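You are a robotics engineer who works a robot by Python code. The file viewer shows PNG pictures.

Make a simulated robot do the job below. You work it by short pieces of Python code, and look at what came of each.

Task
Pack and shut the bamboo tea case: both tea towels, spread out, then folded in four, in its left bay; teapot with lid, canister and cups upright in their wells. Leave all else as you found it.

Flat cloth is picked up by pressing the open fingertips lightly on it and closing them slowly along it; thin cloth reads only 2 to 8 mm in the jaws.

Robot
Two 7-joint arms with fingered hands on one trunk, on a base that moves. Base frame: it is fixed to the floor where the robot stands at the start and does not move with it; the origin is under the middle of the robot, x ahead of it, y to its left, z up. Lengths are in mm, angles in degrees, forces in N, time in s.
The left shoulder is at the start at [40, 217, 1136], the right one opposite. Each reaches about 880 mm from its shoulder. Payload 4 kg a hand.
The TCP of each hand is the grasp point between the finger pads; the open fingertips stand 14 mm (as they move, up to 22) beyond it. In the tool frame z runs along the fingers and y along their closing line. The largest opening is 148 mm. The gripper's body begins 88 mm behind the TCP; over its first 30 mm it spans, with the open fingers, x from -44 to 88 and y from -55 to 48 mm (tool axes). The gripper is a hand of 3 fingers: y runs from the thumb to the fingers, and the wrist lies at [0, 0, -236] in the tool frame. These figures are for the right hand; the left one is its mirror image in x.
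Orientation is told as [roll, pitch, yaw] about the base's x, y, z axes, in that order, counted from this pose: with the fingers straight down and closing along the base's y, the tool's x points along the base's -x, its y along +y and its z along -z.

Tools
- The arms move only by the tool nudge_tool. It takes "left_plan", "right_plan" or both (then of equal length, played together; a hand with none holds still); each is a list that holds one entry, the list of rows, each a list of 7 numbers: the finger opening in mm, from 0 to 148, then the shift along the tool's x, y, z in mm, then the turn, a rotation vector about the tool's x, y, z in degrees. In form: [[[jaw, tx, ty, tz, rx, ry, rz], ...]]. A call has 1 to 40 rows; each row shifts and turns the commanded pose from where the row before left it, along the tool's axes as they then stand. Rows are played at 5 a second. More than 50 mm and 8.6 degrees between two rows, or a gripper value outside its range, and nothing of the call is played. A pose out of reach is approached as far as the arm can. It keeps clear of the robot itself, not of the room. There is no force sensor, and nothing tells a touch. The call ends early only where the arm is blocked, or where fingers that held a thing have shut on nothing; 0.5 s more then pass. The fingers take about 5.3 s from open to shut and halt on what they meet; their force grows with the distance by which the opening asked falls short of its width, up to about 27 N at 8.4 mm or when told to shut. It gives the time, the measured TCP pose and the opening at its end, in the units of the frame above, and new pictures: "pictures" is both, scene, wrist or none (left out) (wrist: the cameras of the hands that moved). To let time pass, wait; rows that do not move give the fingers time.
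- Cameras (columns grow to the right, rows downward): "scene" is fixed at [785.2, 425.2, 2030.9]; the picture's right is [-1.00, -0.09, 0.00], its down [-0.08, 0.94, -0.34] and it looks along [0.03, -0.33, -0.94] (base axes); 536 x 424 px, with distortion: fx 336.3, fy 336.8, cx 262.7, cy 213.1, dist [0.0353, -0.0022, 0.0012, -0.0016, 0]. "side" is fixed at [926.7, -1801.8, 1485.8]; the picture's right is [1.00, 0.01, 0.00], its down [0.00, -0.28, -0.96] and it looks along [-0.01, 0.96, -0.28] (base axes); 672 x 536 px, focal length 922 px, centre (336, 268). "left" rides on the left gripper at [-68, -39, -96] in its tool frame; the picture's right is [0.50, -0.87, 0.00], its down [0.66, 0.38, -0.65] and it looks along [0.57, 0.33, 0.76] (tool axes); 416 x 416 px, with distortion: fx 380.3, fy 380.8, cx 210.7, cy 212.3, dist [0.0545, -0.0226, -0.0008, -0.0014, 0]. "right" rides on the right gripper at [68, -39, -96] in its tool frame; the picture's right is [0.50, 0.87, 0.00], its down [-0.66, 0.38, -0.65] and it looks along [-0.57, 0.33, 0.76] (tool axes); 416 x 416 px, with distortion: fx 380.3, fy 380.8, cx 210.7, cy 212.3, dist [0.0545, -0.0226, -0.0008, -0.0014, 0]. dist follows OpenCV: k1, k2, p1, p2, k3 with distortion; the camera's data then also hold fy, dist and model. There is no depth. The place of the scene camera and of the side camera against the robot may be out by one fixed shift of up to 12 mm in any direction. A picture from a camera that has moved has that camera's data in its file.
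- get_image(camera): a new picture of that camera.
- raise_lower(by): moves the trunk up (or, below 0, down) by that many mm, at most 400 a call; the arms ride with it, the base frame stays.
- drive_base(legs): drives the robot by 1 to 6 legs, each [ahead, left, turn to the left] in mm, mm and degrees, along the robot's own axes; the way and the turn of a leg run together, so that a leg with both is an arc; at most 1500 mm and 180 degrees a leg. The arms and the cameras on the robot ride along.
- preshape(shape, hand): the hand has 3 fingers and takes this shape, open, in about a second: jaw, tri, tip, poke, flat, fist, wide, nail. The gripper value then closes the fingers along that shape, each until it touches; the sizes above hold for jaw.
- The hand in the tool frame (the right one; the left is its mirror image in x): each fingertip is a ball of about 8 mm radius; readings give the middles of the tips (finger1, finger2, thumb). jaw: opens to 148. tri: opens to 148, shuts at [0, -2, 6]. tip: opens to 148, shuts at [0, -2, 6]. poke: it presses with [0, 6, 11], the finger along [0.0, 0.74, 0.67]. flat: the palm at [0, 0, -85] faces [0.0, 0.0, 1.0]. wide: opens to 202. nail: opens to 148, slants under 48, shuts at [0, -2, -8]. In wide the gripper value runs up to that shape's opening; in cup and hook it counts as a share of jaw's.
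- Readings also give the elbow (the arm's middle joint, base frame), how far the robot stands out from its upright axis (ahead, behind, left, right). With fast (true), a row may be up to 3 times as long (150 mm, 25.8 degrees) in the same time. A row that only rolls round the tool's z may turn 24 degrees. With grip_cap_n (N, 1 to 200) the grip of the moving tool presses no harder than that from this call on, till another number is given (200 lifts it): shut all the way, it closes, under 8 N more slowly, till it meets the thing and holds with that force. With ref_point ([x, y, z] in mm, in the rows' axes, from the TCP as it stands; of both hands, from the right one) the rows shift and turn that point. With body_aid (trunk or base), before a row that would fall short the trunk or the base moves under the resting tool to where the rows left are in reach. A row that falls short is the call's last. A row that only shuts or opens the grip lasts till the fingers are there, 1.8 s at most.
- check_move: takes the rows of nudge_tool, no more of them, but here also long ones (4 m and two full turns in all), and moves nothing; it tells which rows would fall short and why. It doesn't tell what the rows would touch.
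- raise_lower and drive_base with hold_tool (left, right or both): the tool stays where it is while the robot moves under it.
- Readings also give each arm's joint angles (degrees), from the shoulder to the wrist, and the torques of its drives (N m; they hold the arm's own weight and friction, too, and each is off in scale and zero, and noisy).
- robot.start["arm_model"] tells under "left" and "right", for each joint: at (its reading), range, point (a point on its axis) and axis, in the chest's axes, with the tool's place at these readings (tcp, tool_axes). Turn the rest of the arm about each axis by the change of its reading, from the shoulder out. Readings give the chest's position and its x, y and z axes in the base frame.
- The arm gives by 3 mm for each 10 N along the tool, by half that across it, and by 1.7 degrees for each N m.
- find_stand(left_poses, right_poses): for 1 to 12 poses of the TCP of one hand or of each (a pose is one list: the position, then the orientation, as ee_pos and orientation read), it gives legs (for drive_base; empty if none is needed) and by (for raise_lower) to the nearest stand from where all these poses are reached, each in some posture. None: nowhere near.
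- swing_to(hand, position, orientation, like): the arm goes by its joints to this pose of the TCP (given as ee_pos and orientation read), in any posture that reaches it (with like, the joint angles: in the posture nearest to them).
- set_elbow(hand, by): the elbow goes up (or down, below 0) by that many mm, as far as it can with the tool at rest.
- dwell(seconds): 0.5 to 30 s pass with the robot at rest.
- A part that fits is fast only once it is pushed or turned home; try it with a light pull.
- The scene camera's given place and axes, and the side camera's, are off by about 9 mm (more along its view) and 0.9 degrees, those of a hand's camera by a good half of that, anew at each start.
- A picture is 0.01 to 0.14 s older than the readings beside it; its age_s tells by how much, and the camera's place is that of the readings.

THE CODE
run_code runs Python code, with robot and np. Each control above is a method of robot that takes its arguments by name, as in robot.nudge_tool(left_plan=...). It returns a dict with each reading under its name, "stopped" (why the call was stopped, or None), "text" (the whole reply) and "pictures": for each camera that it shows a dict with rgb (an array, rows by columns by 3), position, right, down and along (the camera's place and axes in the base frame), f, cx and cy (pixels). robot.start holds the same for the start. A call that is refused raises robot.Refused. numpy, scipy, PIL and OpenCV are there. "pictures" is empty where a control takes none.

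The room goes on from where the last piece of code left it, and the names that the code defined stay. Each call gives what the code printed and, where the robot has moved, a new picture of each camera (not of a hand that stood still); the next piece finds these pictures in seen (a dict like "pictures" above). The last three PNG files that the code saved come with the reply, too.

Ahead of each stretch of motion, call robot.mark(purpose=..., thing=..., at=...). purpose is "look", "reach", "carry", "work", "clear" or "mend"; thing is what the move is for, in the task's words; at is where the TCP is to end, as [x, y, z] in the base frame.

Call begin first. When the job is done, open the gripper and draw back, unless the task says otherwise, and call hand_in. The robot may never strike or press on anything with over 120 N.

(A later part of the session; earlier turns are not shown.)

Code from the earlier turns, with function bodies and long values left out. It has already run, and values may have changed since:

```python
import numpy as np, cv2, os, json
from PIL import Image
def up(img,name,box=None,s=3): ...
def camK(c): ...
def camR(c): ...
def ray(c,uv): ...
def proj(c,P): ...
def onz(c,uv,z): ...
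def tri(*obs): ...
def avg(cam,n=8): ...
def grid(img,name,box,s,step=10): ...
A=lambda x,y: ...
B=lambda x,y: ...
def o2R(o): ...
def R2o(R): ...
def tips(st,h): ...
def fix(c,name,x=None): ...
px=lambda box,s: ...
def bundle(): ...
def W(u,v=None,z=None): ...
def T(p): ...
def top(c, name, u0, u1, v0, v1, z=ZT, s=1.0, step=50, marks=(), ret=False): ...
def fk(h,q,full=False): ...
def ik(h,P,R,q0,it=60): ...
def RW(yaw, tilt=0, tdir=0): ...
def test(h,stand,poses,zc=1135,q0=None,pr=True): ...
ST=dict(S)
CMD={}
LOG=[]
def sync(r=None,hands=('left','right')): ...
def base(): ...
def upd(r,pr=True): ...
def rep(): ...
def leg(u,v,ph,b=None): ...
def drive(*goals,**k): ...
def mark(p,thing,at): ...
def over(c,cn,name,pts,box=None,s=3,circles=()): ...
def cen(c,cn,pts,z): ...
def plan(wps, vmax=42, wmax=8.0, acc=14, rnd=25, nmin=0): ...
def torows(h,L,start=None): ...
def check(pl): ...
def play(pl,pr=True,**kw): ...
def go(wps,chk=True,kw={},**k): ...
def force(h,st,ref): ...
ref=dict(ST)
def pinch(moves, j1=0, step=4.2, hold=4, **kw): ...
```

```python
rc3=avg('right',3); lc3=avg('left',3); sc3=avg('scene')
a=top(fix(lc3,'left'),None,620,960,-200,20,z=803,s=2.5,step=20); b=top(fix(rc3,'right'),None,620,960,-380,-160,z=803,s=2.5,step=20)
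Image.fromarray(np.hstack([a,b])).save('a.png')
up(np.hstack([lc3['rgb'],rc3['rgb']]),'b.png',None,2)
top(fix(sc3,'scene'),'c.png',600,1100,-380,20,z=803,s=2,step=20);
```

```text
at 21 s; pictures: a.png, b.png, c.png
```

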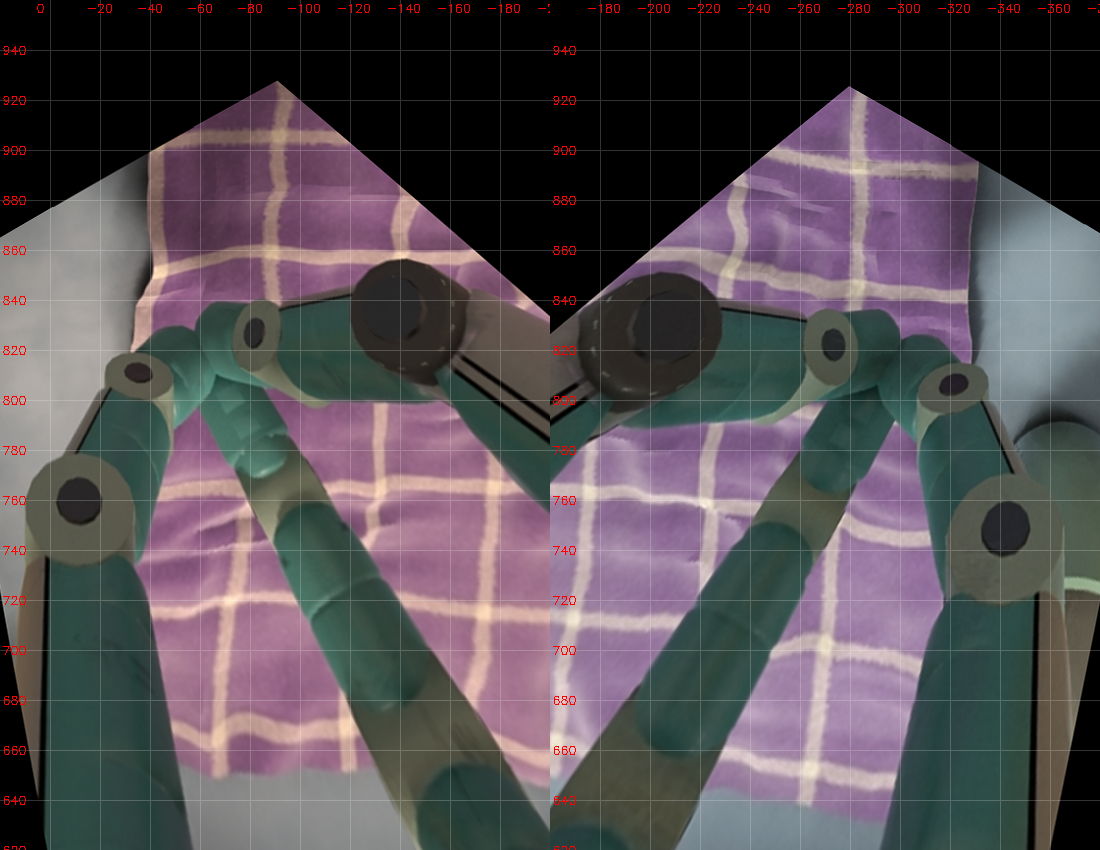

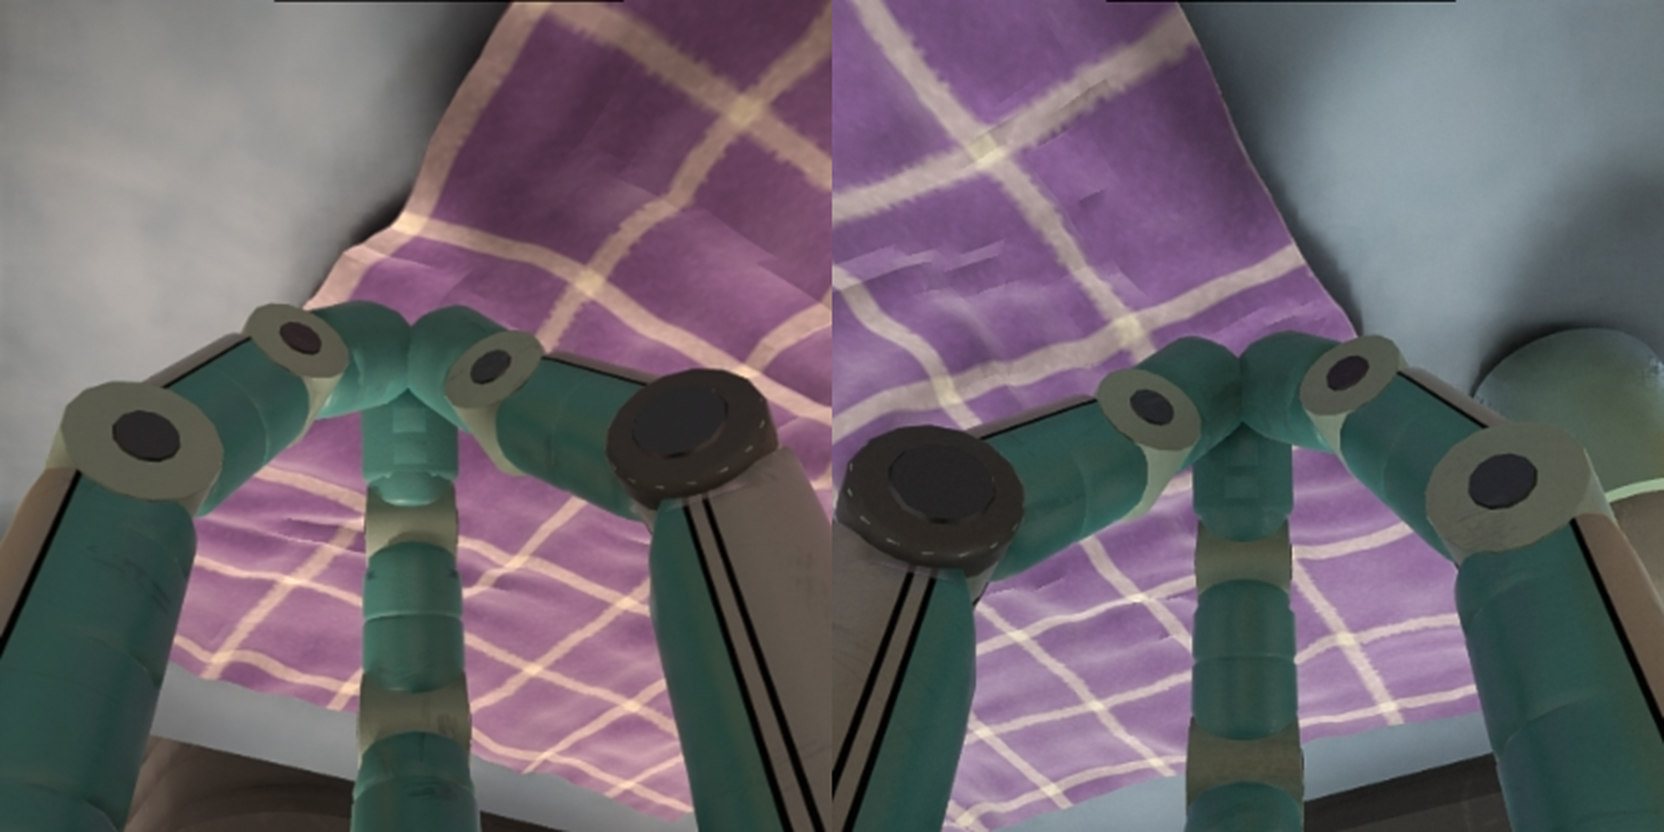

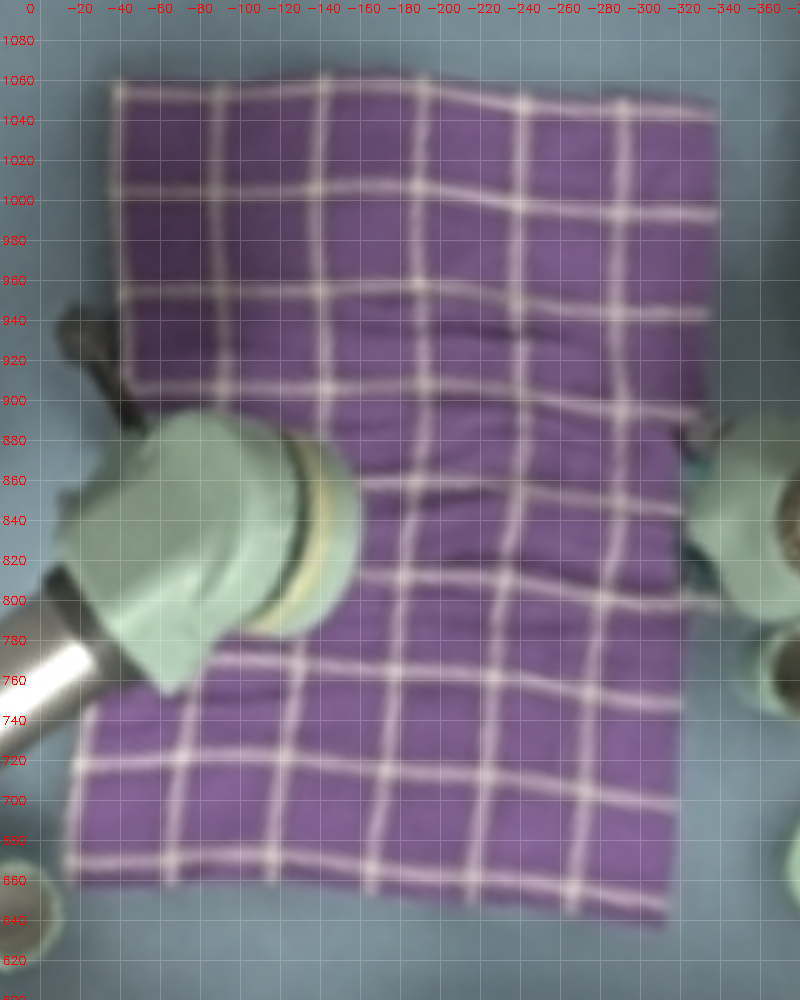

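```python
mark('mend','purple tea towel',(861,-36,815))
RL=RW(60,2.5,90); RR=RW(120,2.5,-90)
pl=plan({'left':[((861,-36,835),RL,100),((861,-36,814),RL,100)],'right':[((848,-329,835),RR,100),((848,-329,814),RR,100)]},vmax=30,rnd=5,nmin=24)
r=play(pl)
for h in('left','right'): print(force(h,ST,ref),T(tips(ST,h)).round(1))
p0=(avg('left',2),avg('right',2))
r=pinch({'left':(0,-11,0),'right':(0,11,0)},j1=55,step=3.2,hold=1)
for h in('left','right'): print(force(h,ST,ref),T(tips(ST,h)).round(1))
p1=(avg('left',2),avg('right',2))
up(np.vstack([np.hstack([p0[0]['rgb'],p0[1]['rgb']]),np.hstack([p1[0]['rgb'],p1[1]['rgb']])]),'a.png',None,1.6)
up(avg('side',3)['rgb'],'b.png',(200,230,440,360),6)
top(fix(avg('scene',4),'scene'),'c.png',600,1100,-380,20,z=803,s=2,step=20);
```

```text
t 26.6 stopped None base [ 3.114e+02 -2.563e+02  1.000e-01] chest z 1134.6
left [859.  -35.7 815.8] [ 1.4 -1.9 59.8] w 97.6 err [-2.   0.3  1.8] q [72.3, 35.5, -75.7, 87.8, -145.1, 116.7, -19.3]
right [ 847.8 -330.3  817.1] [  1.2   1.9 120.2] w 99.8 err [-0.2 -1.3  3.1] q [87.8, 18.2, -101.6, 84.6, -120.7, 95.3, 8.1]
[-0.5  0.7  3.8] [[859.4  23.2 812.1]
 [810.4 -64.8 808.5]
 [909.3 -64.9 808.3]]
[-1.3 -1.5  6.6] [[ 847.2 -388.2  813.9]
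 [ 797.8 -302.9  810.4]
 [ 898.2 -301.3  809.9]]
!! t: 32.9
left_ee_pos: [813.8, 280.9, 816.3]
left_orientation: [1.2, -1.9, 81.5]
left_width: 84.3
left_shape: jaw
left_fingertips: [[-40.5, 21.6, 6.1], [44.0, 26.7, 5.8], [-0.4, -51.9, 4.8]]
left_joint angles: [72.4, 34.9, -75.8, 88.0, -145.1, 116.7, -18.7]
left_joint torques: [16.19, 1.77, 4.44, 0.84, -0.11, 0.09, 0.12]
left_elbow: [556.0, 379.0, 1047.0]
right_ee_pos: [908.4, 14.1, 817.3]
right_orientation: [1.4, 1.7, 142.0]
right_width: 79.8
right_shape: jaw
right_fingertips: [[41.1, 23.0, 6.0], [-44.3, 25.9, 7.0], [0.4, -46.9, 4.7]]
right_joint angles: [87.8, 17.4, -101.5, 83.9, -120.4, 95.5, 8.0]
right_joint torques: [18.0, -1.9, 4.64, 1.11, -0.04, -0.01, 0.1]
right_elbow: [865.0, -250.0, 1116.0]
left joints allow a turn about the tool's z of: [170.0, -200.0]
right joints allow a turn about the tool's z of: [190.0, -180.0]
trunk travel left (down, up): [-306.0, 200.0]
robot x, y, heading: [384.4, -122.0, 22.0]
stands out: [640.0, 280.0, 480.0, 370.0]
chest position: [391.5, -118.8, 1134.5]
chest axes: [[0.9281, 0.3723, -0.0052], [-0.3723, 0.9281, -0.0006], [0.0046, 0.0025, 1.0]]
stopped in row 7 (left hand): the held thing left the tool; the commanded pose is now the measured one
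t 32.9 stopped stopped in row 7 (left hand): the held thing left the tool; the commanded pose is now the measured one base [ 3.114e+02 -2.563e+02  1.000e-01] chest z 1134.5
left [859.9 -42.2 816.3] [ 1.2 -1.9 59.6] w 84.3 err [-1.1  4.8  2.3] q [72.4, 34.9, -75.8, 88.0, -145.1, 116.7, -18.7]
right [ 848.4 -325.   817.3] [  1.4   1.7 120.2] w 79.8 err [ 0.4 -7.   3.3] q [87.8, 17.4, -101.5, 83.9, -120.4, 95.5, 8.0]
[ 0.8 -1.1  1.7] [[861.7   3.9 812. ]
 [814.6 -66.4 809.6]
 [904.9 -67.8 810.4]]
[-0.2  0.4  2.2] [[ 849.1 -372.3  813.1]
 [ 803.7 -300.   809.6]
 [ 889.1 -302.   811.5]]
at 33 s; pictures: scene, right, left, side, a.png, b.png, c.png
```

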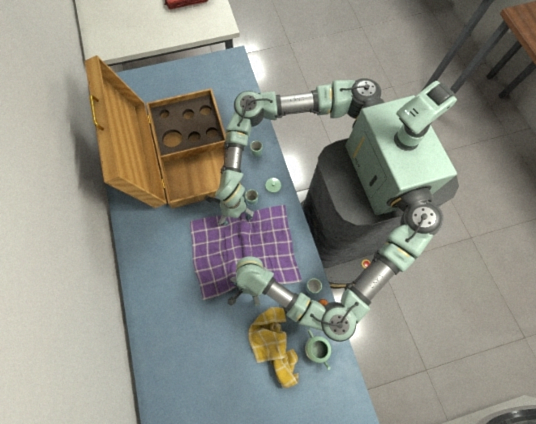

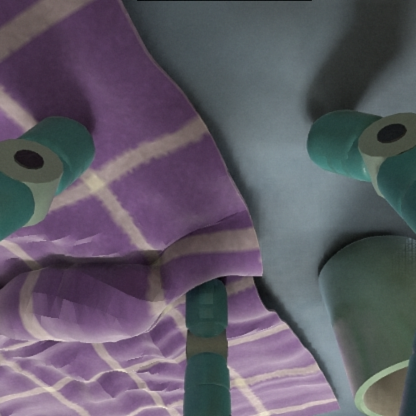

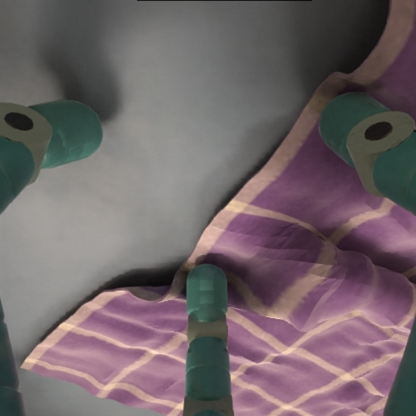

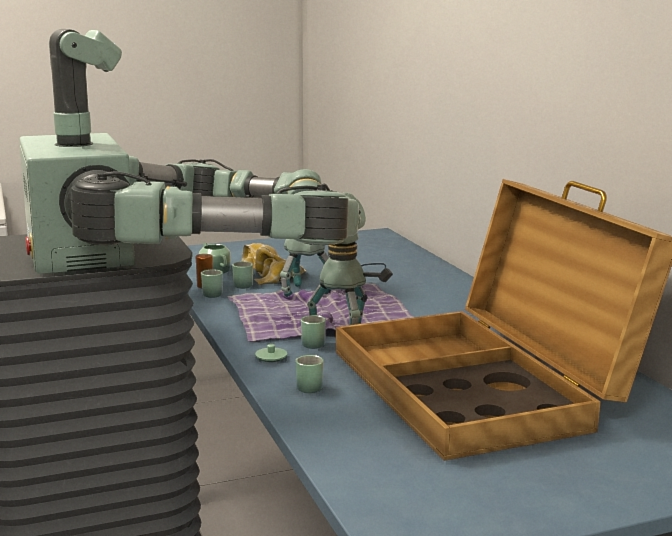

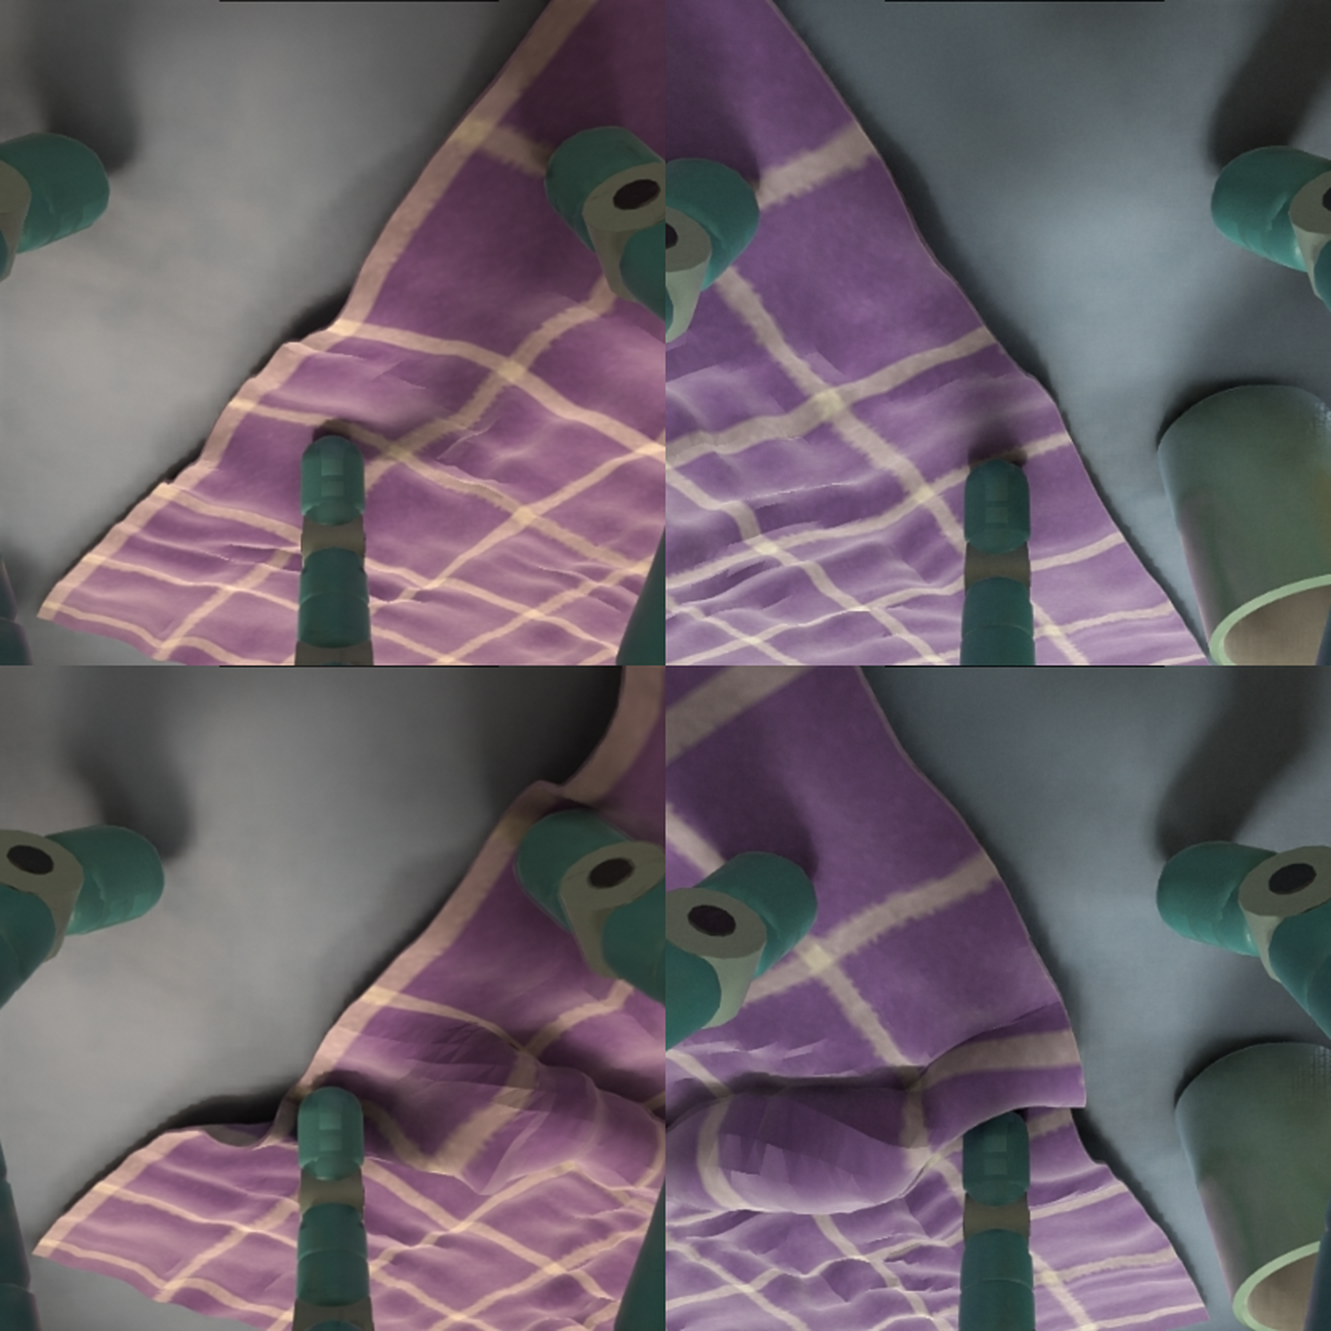

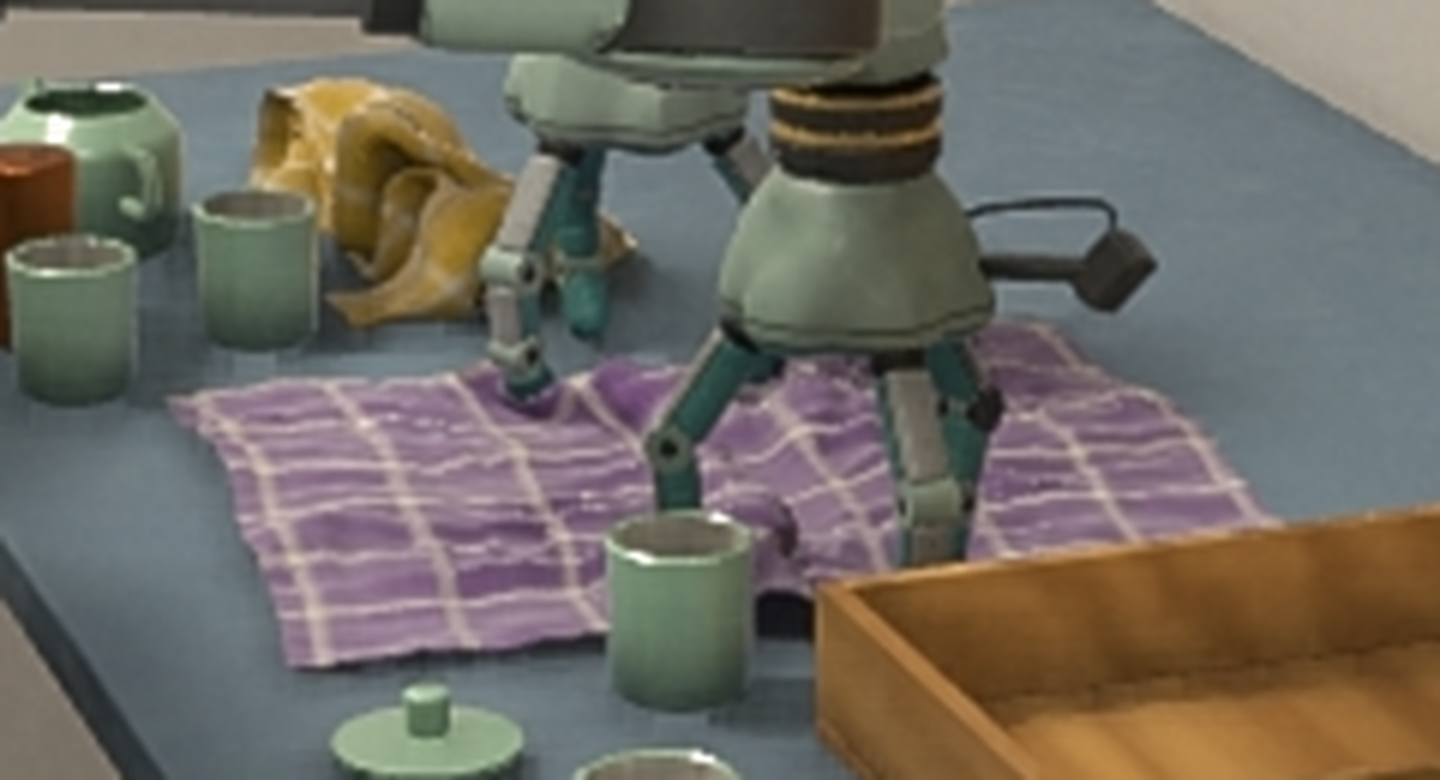

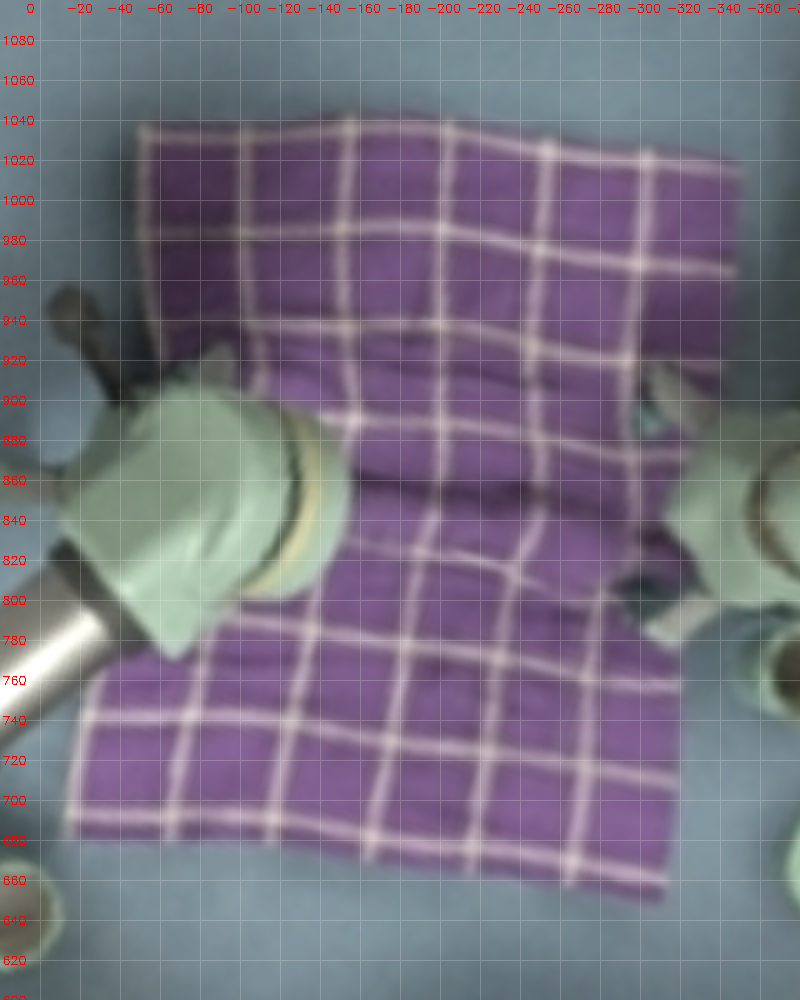

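```python
sync(); CMD['left'][2]=ST['left_width']; CMD['right'][2]=ST['right_width']
rc3=avg('right',3); lc3=avg('left',3)
a=top(fix(lc3,'left'),None,680,960,-200,20,z=803,s=3,step=20,marks=[(p[0],p[1],8) for p in T(tips(ST,'left'))]); b=top(fix(rc3,'right'),None,680,960,-380,-160,z=803,s=3,step=20,marks=[(p[0],p[1],8) for p in T(tips(ST,'right'))])
Image.fromarray(np.hstack([a,b])).save('a.png')
up(np.hstack([lc3['rgb'],rc3['rgb']]),'b.png',None,2)
```

```text
at 33 s; pictures: a.png, b.png
```

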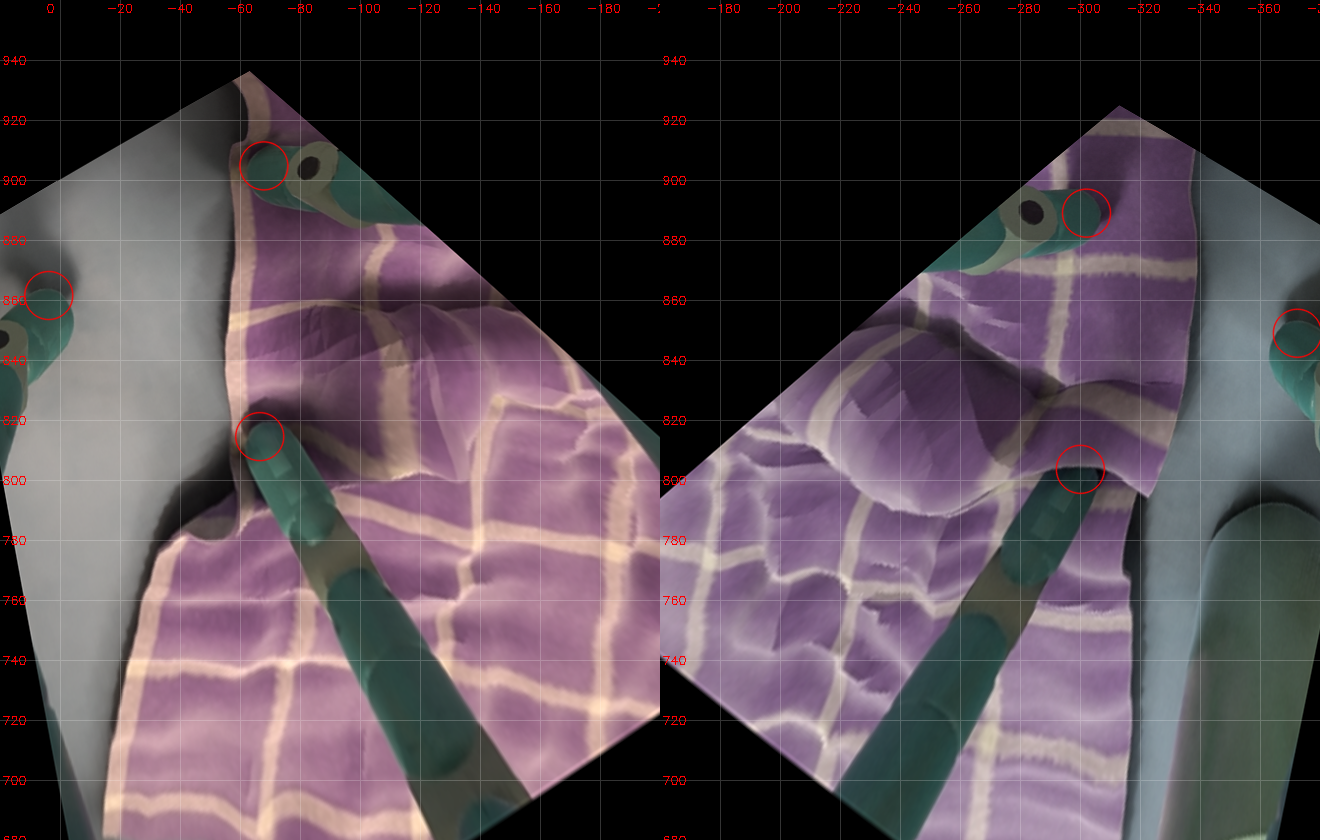

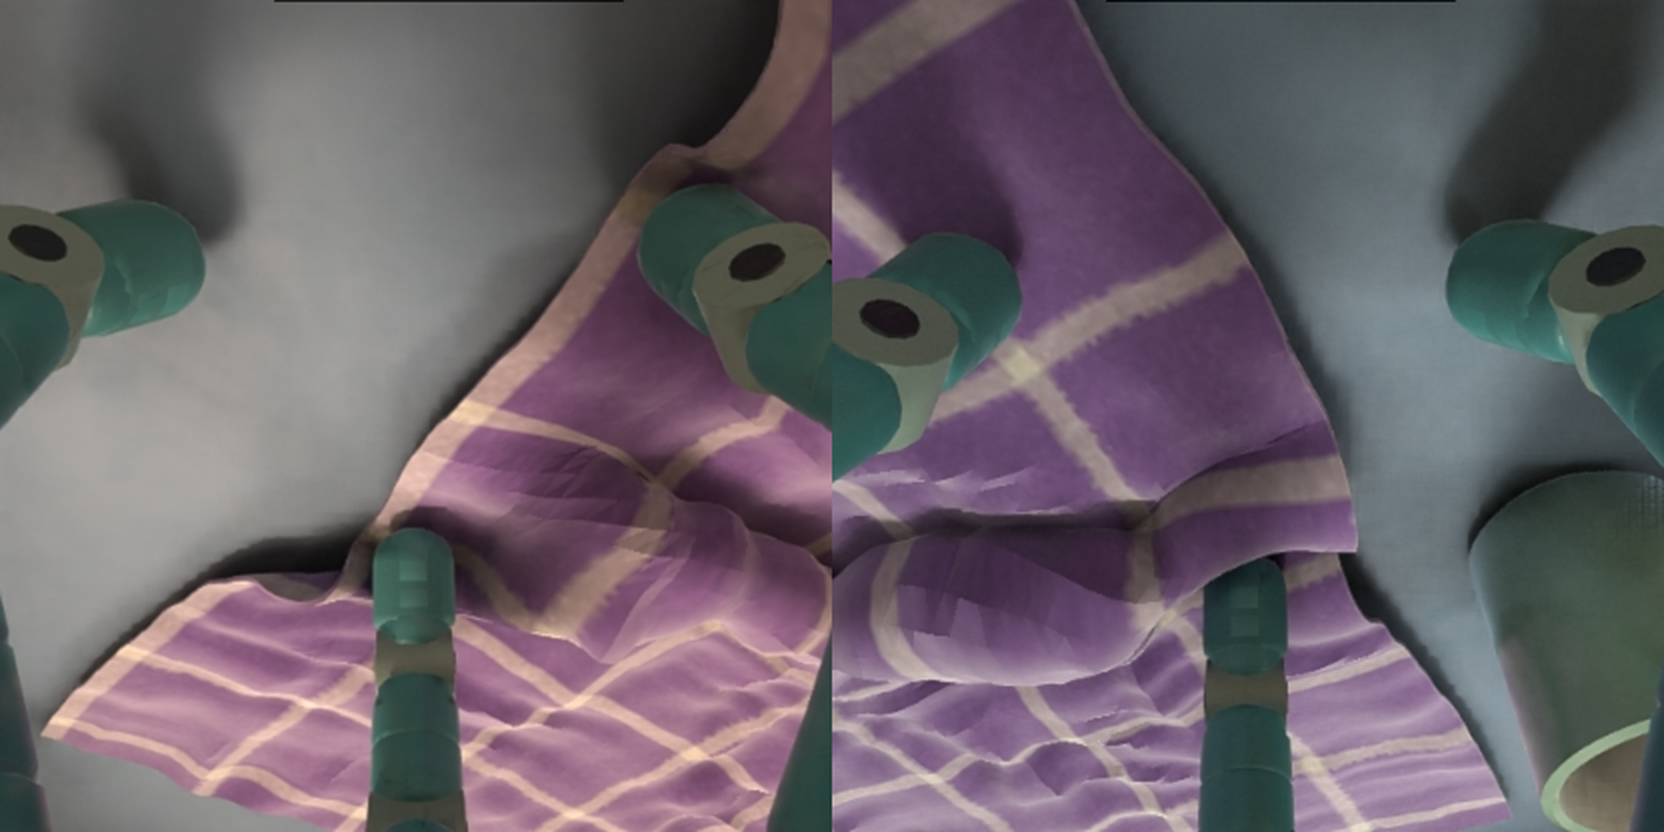

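```python
Pl=CMD['left'][0].copy(); Pr=CMD['right'][0].copy()
r=play(plan({'left':[(Pl+[0,-2,9],RL),(Pl+[0,-24,9],RL),(Pl+[0,-24,-1.3],RL)]},vmax=14,acc=7,rnd=3),pr=False)
r=pinch({'left':(0,-20,0),'right':(0,19,-2.5)},j1=0,step=4.2,hold=4)
for h in('left','right'): print(force(h,ST,ref),T(tips(ST,h)).round(1))
p1=(avg('left',1),avg('right',1))
up(np.hstack([p1[0]['rgb'],p1[1]['rgb']]),'a.png',None,2)
up(avg('side',2)['rgb'],'b.png',(200,230,440,360),6)
```

```text
t 39.4 stopped None base [ 3.114e+02 -2.563e+02  1.000e-01] chest z 1134.6
left [859.  -86.4 813.9] [ 1.4 -2.4 60.2] w 11.5 err [-0.9 -0.2 -1.1] q [74.2, 29.8, -79.3, 87.2, -143.9, 115.4, -12.3]
right [ 848.8 -305.8  815.3] [  1.2   1.9 120.2] w 16.1 err [0.4 0.2 0.5] q [87.5, 14.7, -101.4, 82.2, -120.7, 95.4, 9.1]
[-0.9  0.5 -0.5] [[862.  -82.6 812.3]
 [855.3 -90.3 811.9]
 [867.8 -90.6 811.3]]
[-0.4 -1.4  4.3] [[ 859.2 -305.2  811.5]
 [ 855.9 -296.8  811.1]
 [ 865.6 -295.7  815.1]]
at 39 s; pictures: scene, right, left, side, a.png, b.png
```

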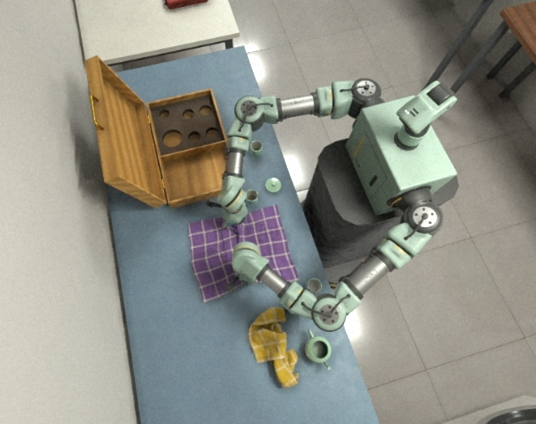

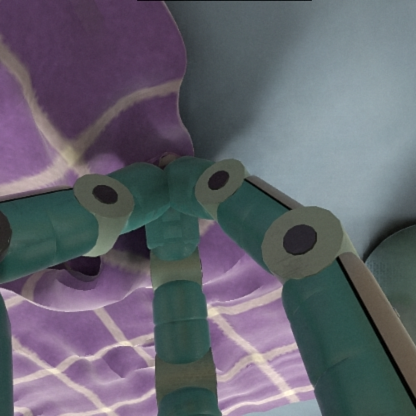

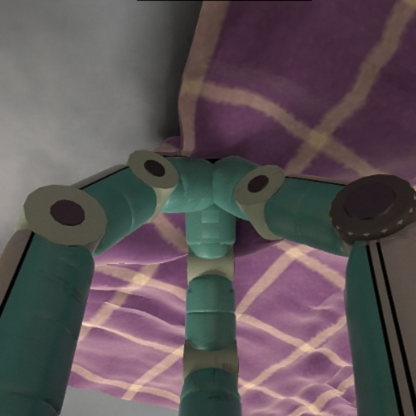

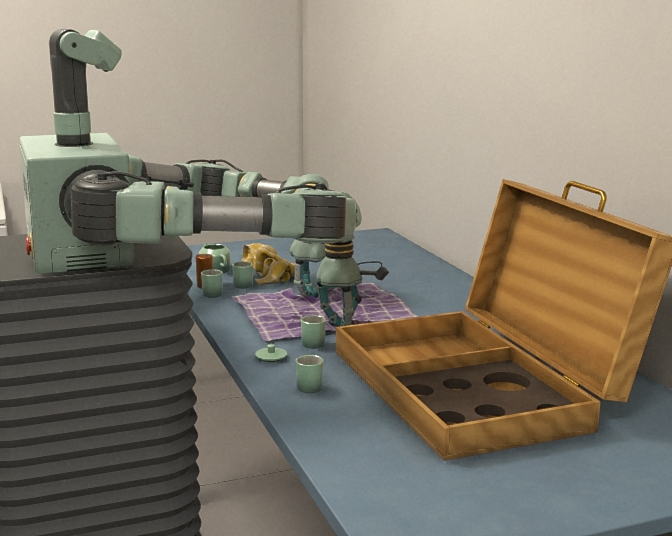

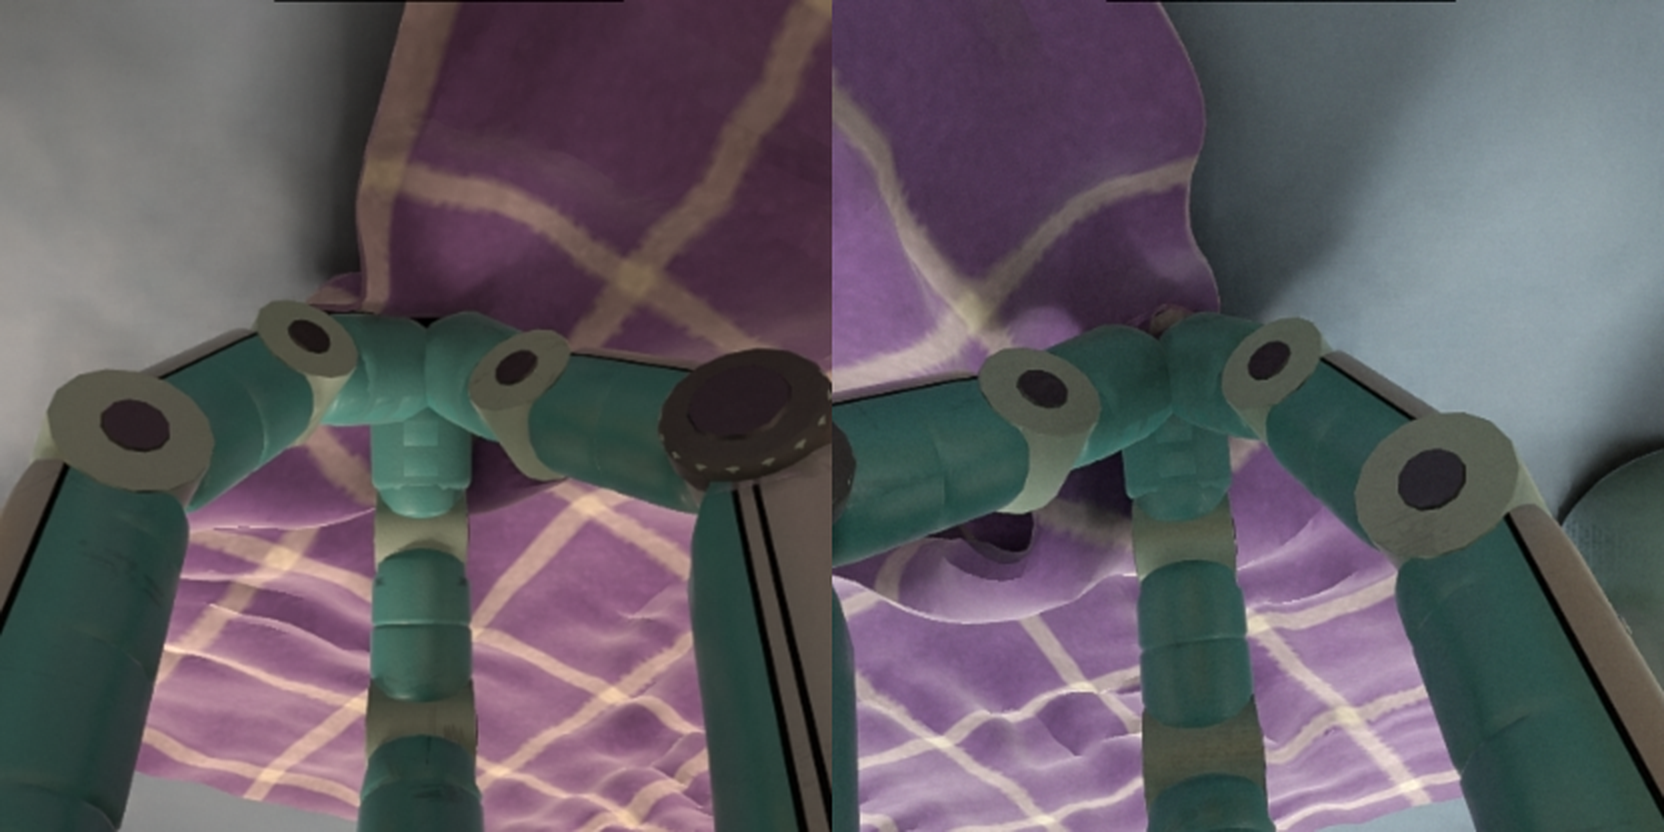

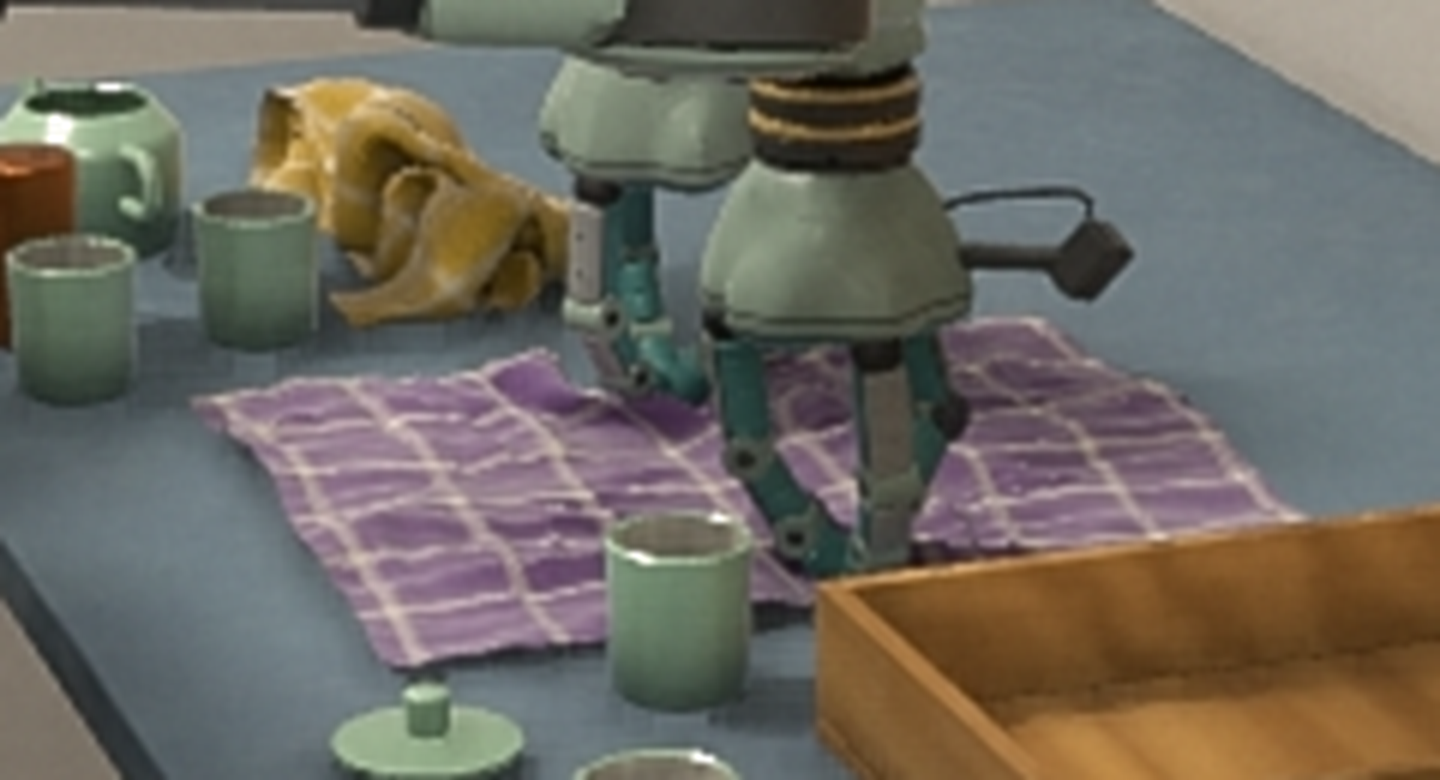

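```python
print(CMD['left'][0],CMD['right'][0],ST['left_fingertips'],ST['right_fingertips'])
mark('work','purple tea towel',(850,-86,1020))
r=play(plan({'left':[(CMD['left'][0]+[0,0,50],)],'right':[(CMD['right'][0]+[0,0,50],)]},acc=4,vmax=12))
print(ST['left_fingertips'],ST['right_fingertips'])
up(avg('side',3)['rgb'],'b.png',(200,230,440,360),6)
```

```text
[859.88252865 -86.15788082 815.        ] [ 848.38951924 -305.99937483  814.8       ] [[-4.7, -0.8, 1.8], [5.3, 1.2, 1.8], [-0.6, -9.8, 2.4]] [[4.6, -9.4, 3.8], [-4.3, -10.7, 3.8], [-0.3, -19.6, -0.2]]
!! t: 40.8
left_ee_pos: [829.2, 239.6, 853.2]
left_orientation: [1.4, -2.4, 82.0]
left_width: 0.0
left_shape: jaw
left_fingertips: [[-7.1, 3.6, 7.0], [6.9, 3.9, 7.7], [0.6, -8.0, 6.8]]
left_joint angles: [78.8, 30.3, -79.7, 88.8, -141.8, 119.0, -13.1]
left_joint torques: [18.25, 0.99, 4.92, 0.56, 0.0, 0.09, 0.04]
left_elbow: [585.0, 363.0, 1077.1]
right_ee_pos: [901.1, 31.6, 854.1]
right_orientation: [1.2, 1.9, 142.0]
right_width: 9.4
right_shape: jaw
right_fingertips: [[5.9, 2.1, 8.0], [-6.4, 2.2, 8.0], [0.0, -23.3, 6.3]]
right_joint angles: [91.6, 15.2, -100.7, 83.8, -118.5, 98.5, 8.1]
right_joint torques: [19.08, -1.93, 5.31, 0.48, 0.17, 0.12, -0.01]
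right_elbow: [863.0, -236.0, 1140.0]
left joints allow a turn about the tool's z of: [170.0, -200.0]
right joints allow a turn about the tool's z of: [190.0, -180.0]
trunk travel left (down, up): [-306.0, 200.0]
robot x, y, heading: [384.4, -122.0, 22.0]
stands out: [640.0, 280.0, 450.0, 350.0]
chest position: [391.5, -118.9, 1134.6]
chest axes: [[0.9281, 0.3723, -0.0051], [-0.3723, 0.9281, -0.0005], [0.0046, 0.0024, 1.0]]
stopped in row 6 (left hand): the held thing left the tool; the commanded pose is now the measured one
t 40.8 stopped stopped in row 6 (left hand): the held thing left the tool; the commanded pose is now the measured one base [ 3.114e+02 -2.563e+02  1.000e-01] chest z 1134.6
left [858.8 -86.2 853.2] [ 1.4 -2.4 60.2] w 0.0 err [ -1.1  -0.1 -11.8] q [78.8, 30.3, -79.7, 88.8, -141.8, 119.0, -13.1]
right [ 848.1 -306.   854.1] [  1.2   1.9 120.2] w 9.4 err [ -0.3  -0.  -10.7] q [91.6, 15.2, -100.7, 83.8, -118.5, 98.5, 8.1]
[[-7.1, 3.6, 7.0], [6.9, 3.9, 7.7], [0.6, -8.0, 6.8]] [[5.9, 2.1, 8.0], [-6.4, 2.2, 8.0], [0.0, -23.3, 6.3]]
at 41 s; pictures: scene, right, left, side, b.png
```

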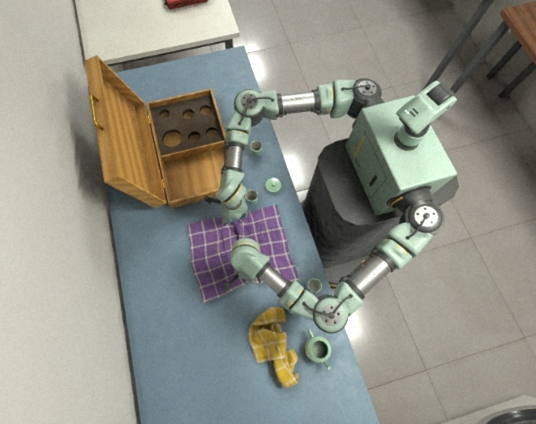

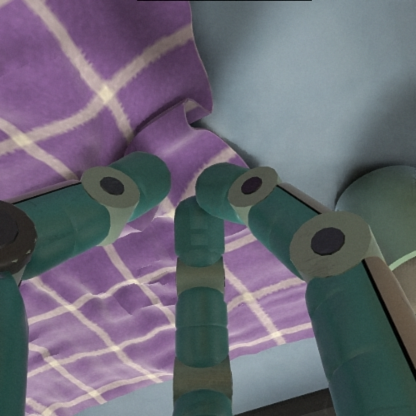

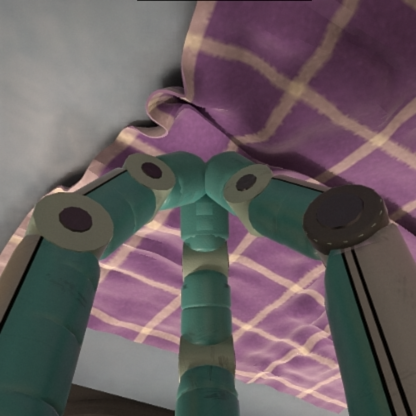

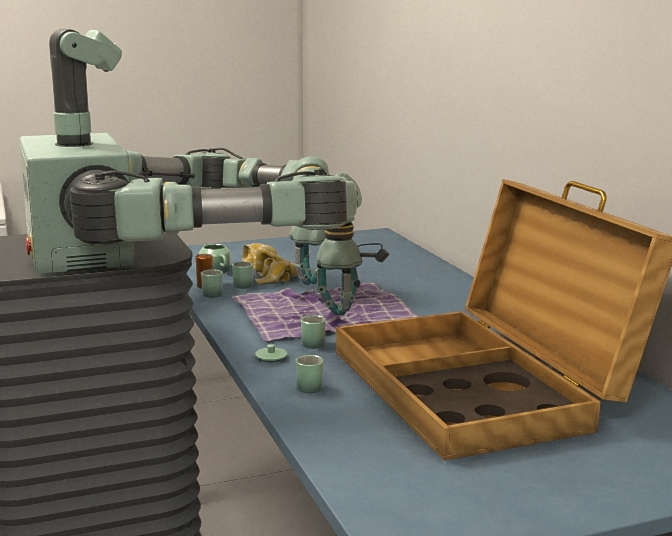

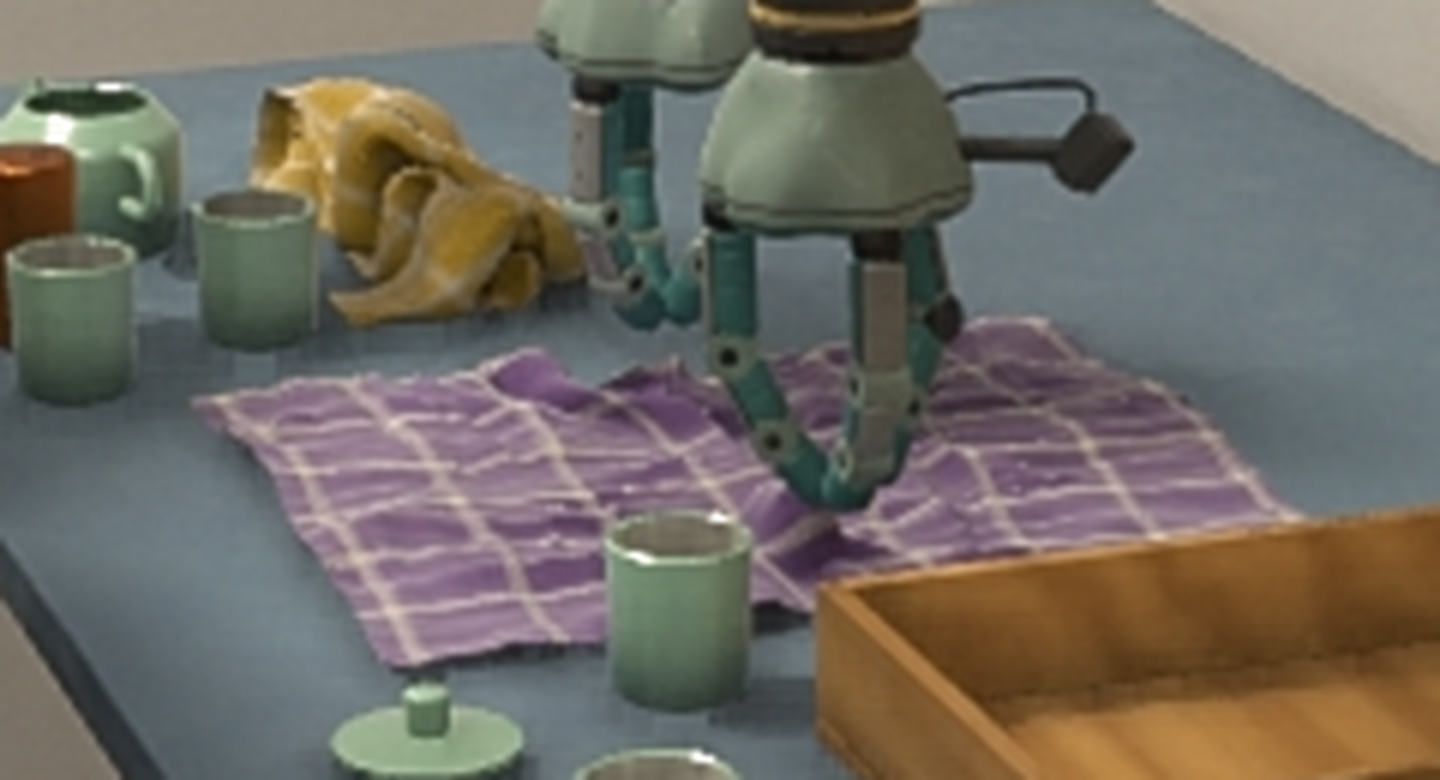

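```python
sync(); CMD['left'][2]=0; CMD['right'][2]=ST['right_width']
rc3=avg('right',3); lc3=avg('left',3); sc3=avg('scene'); sd3=avg('side')
up(np.hstack([lc3['rgb'],rc3['rgb']]),'a.png',None,2)
top(fix(sc3,'scene'),'c.png',620,1080,-380,0,z=805,s=2.4,step=20);
a=top(fix(lc3,'left'),None,680,960,-220,0,z=808,s=3,step=20); b=top(fix(rc3,'right'),None,680,960,-380,-160,z=808,s=3,step=20)
Image.fromarray(np.hstack([a,b])).save('b.png')
for r in LOG[-6:]: print(r['t'],r['left_width'],r['left_fingertips'],r['right_width'],r['right_fingertips'])
```

```text
21.2 0.0 [[-7.7, 3.5, 6.6], [5.9, 3.8, 7.3], [-0.1, -6.8, 6.2]] 0.0 [[6.4, 3.9, 7.1], [-5.9, 4.3, 7.2], [0.0, -7.2, 5.7]]
26.6 97.6 [[-50.9, 29.2, 6.1], [49.9, 27.2, 6.3], [0.2, -58.3, 6.1]] 99.8 [[49.6, 29.4, 5.5], [-49.0, 29.3, 5.7], [0.0, -58.3, 6.0]]
32.9 84.3 [[-40.5, 21.6, 6.1], [44.0, 26.7, 5.8], [-0.4, -51.9, 4.8]] 79.8 [[41.1, 23.0, 6.0], [-44.3, 25.9, 7.0], [0.4, -46.9, 4.7]]
34.5 84.0 [[-42.4, 24.5, 6.0], [43.7, 25.6, 4.9], [0.0, -50.3, 6.0]] 77.0 [[41.1, 23.0, 6.0], [-38.0, 22.2, 6.1], [0.4, -46.9, 4.7]]
39.4 11.5 [[-4.7, -0.8, 1.8], [5.3, 1.2, 1.8], [-0.6, -9.8, 2.4]] 16.1 [[4.6, -9.4, 3.8], [-4.3, -10.7, 3.8], [-0.3, -19.6, -0.2]]
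40.8 0.0 [[-7.1, 3.6, 7.0], [6.9, 3.9, 7.7], [0.6, -8.0, 6.8]] 9.4 [[5.9, 2.1, 8.0], [-6.4, 2.2, 8.0], [0.0, -23.3, 6.3]]
at 41 s; pictures: a.png, c.png, b.png
```

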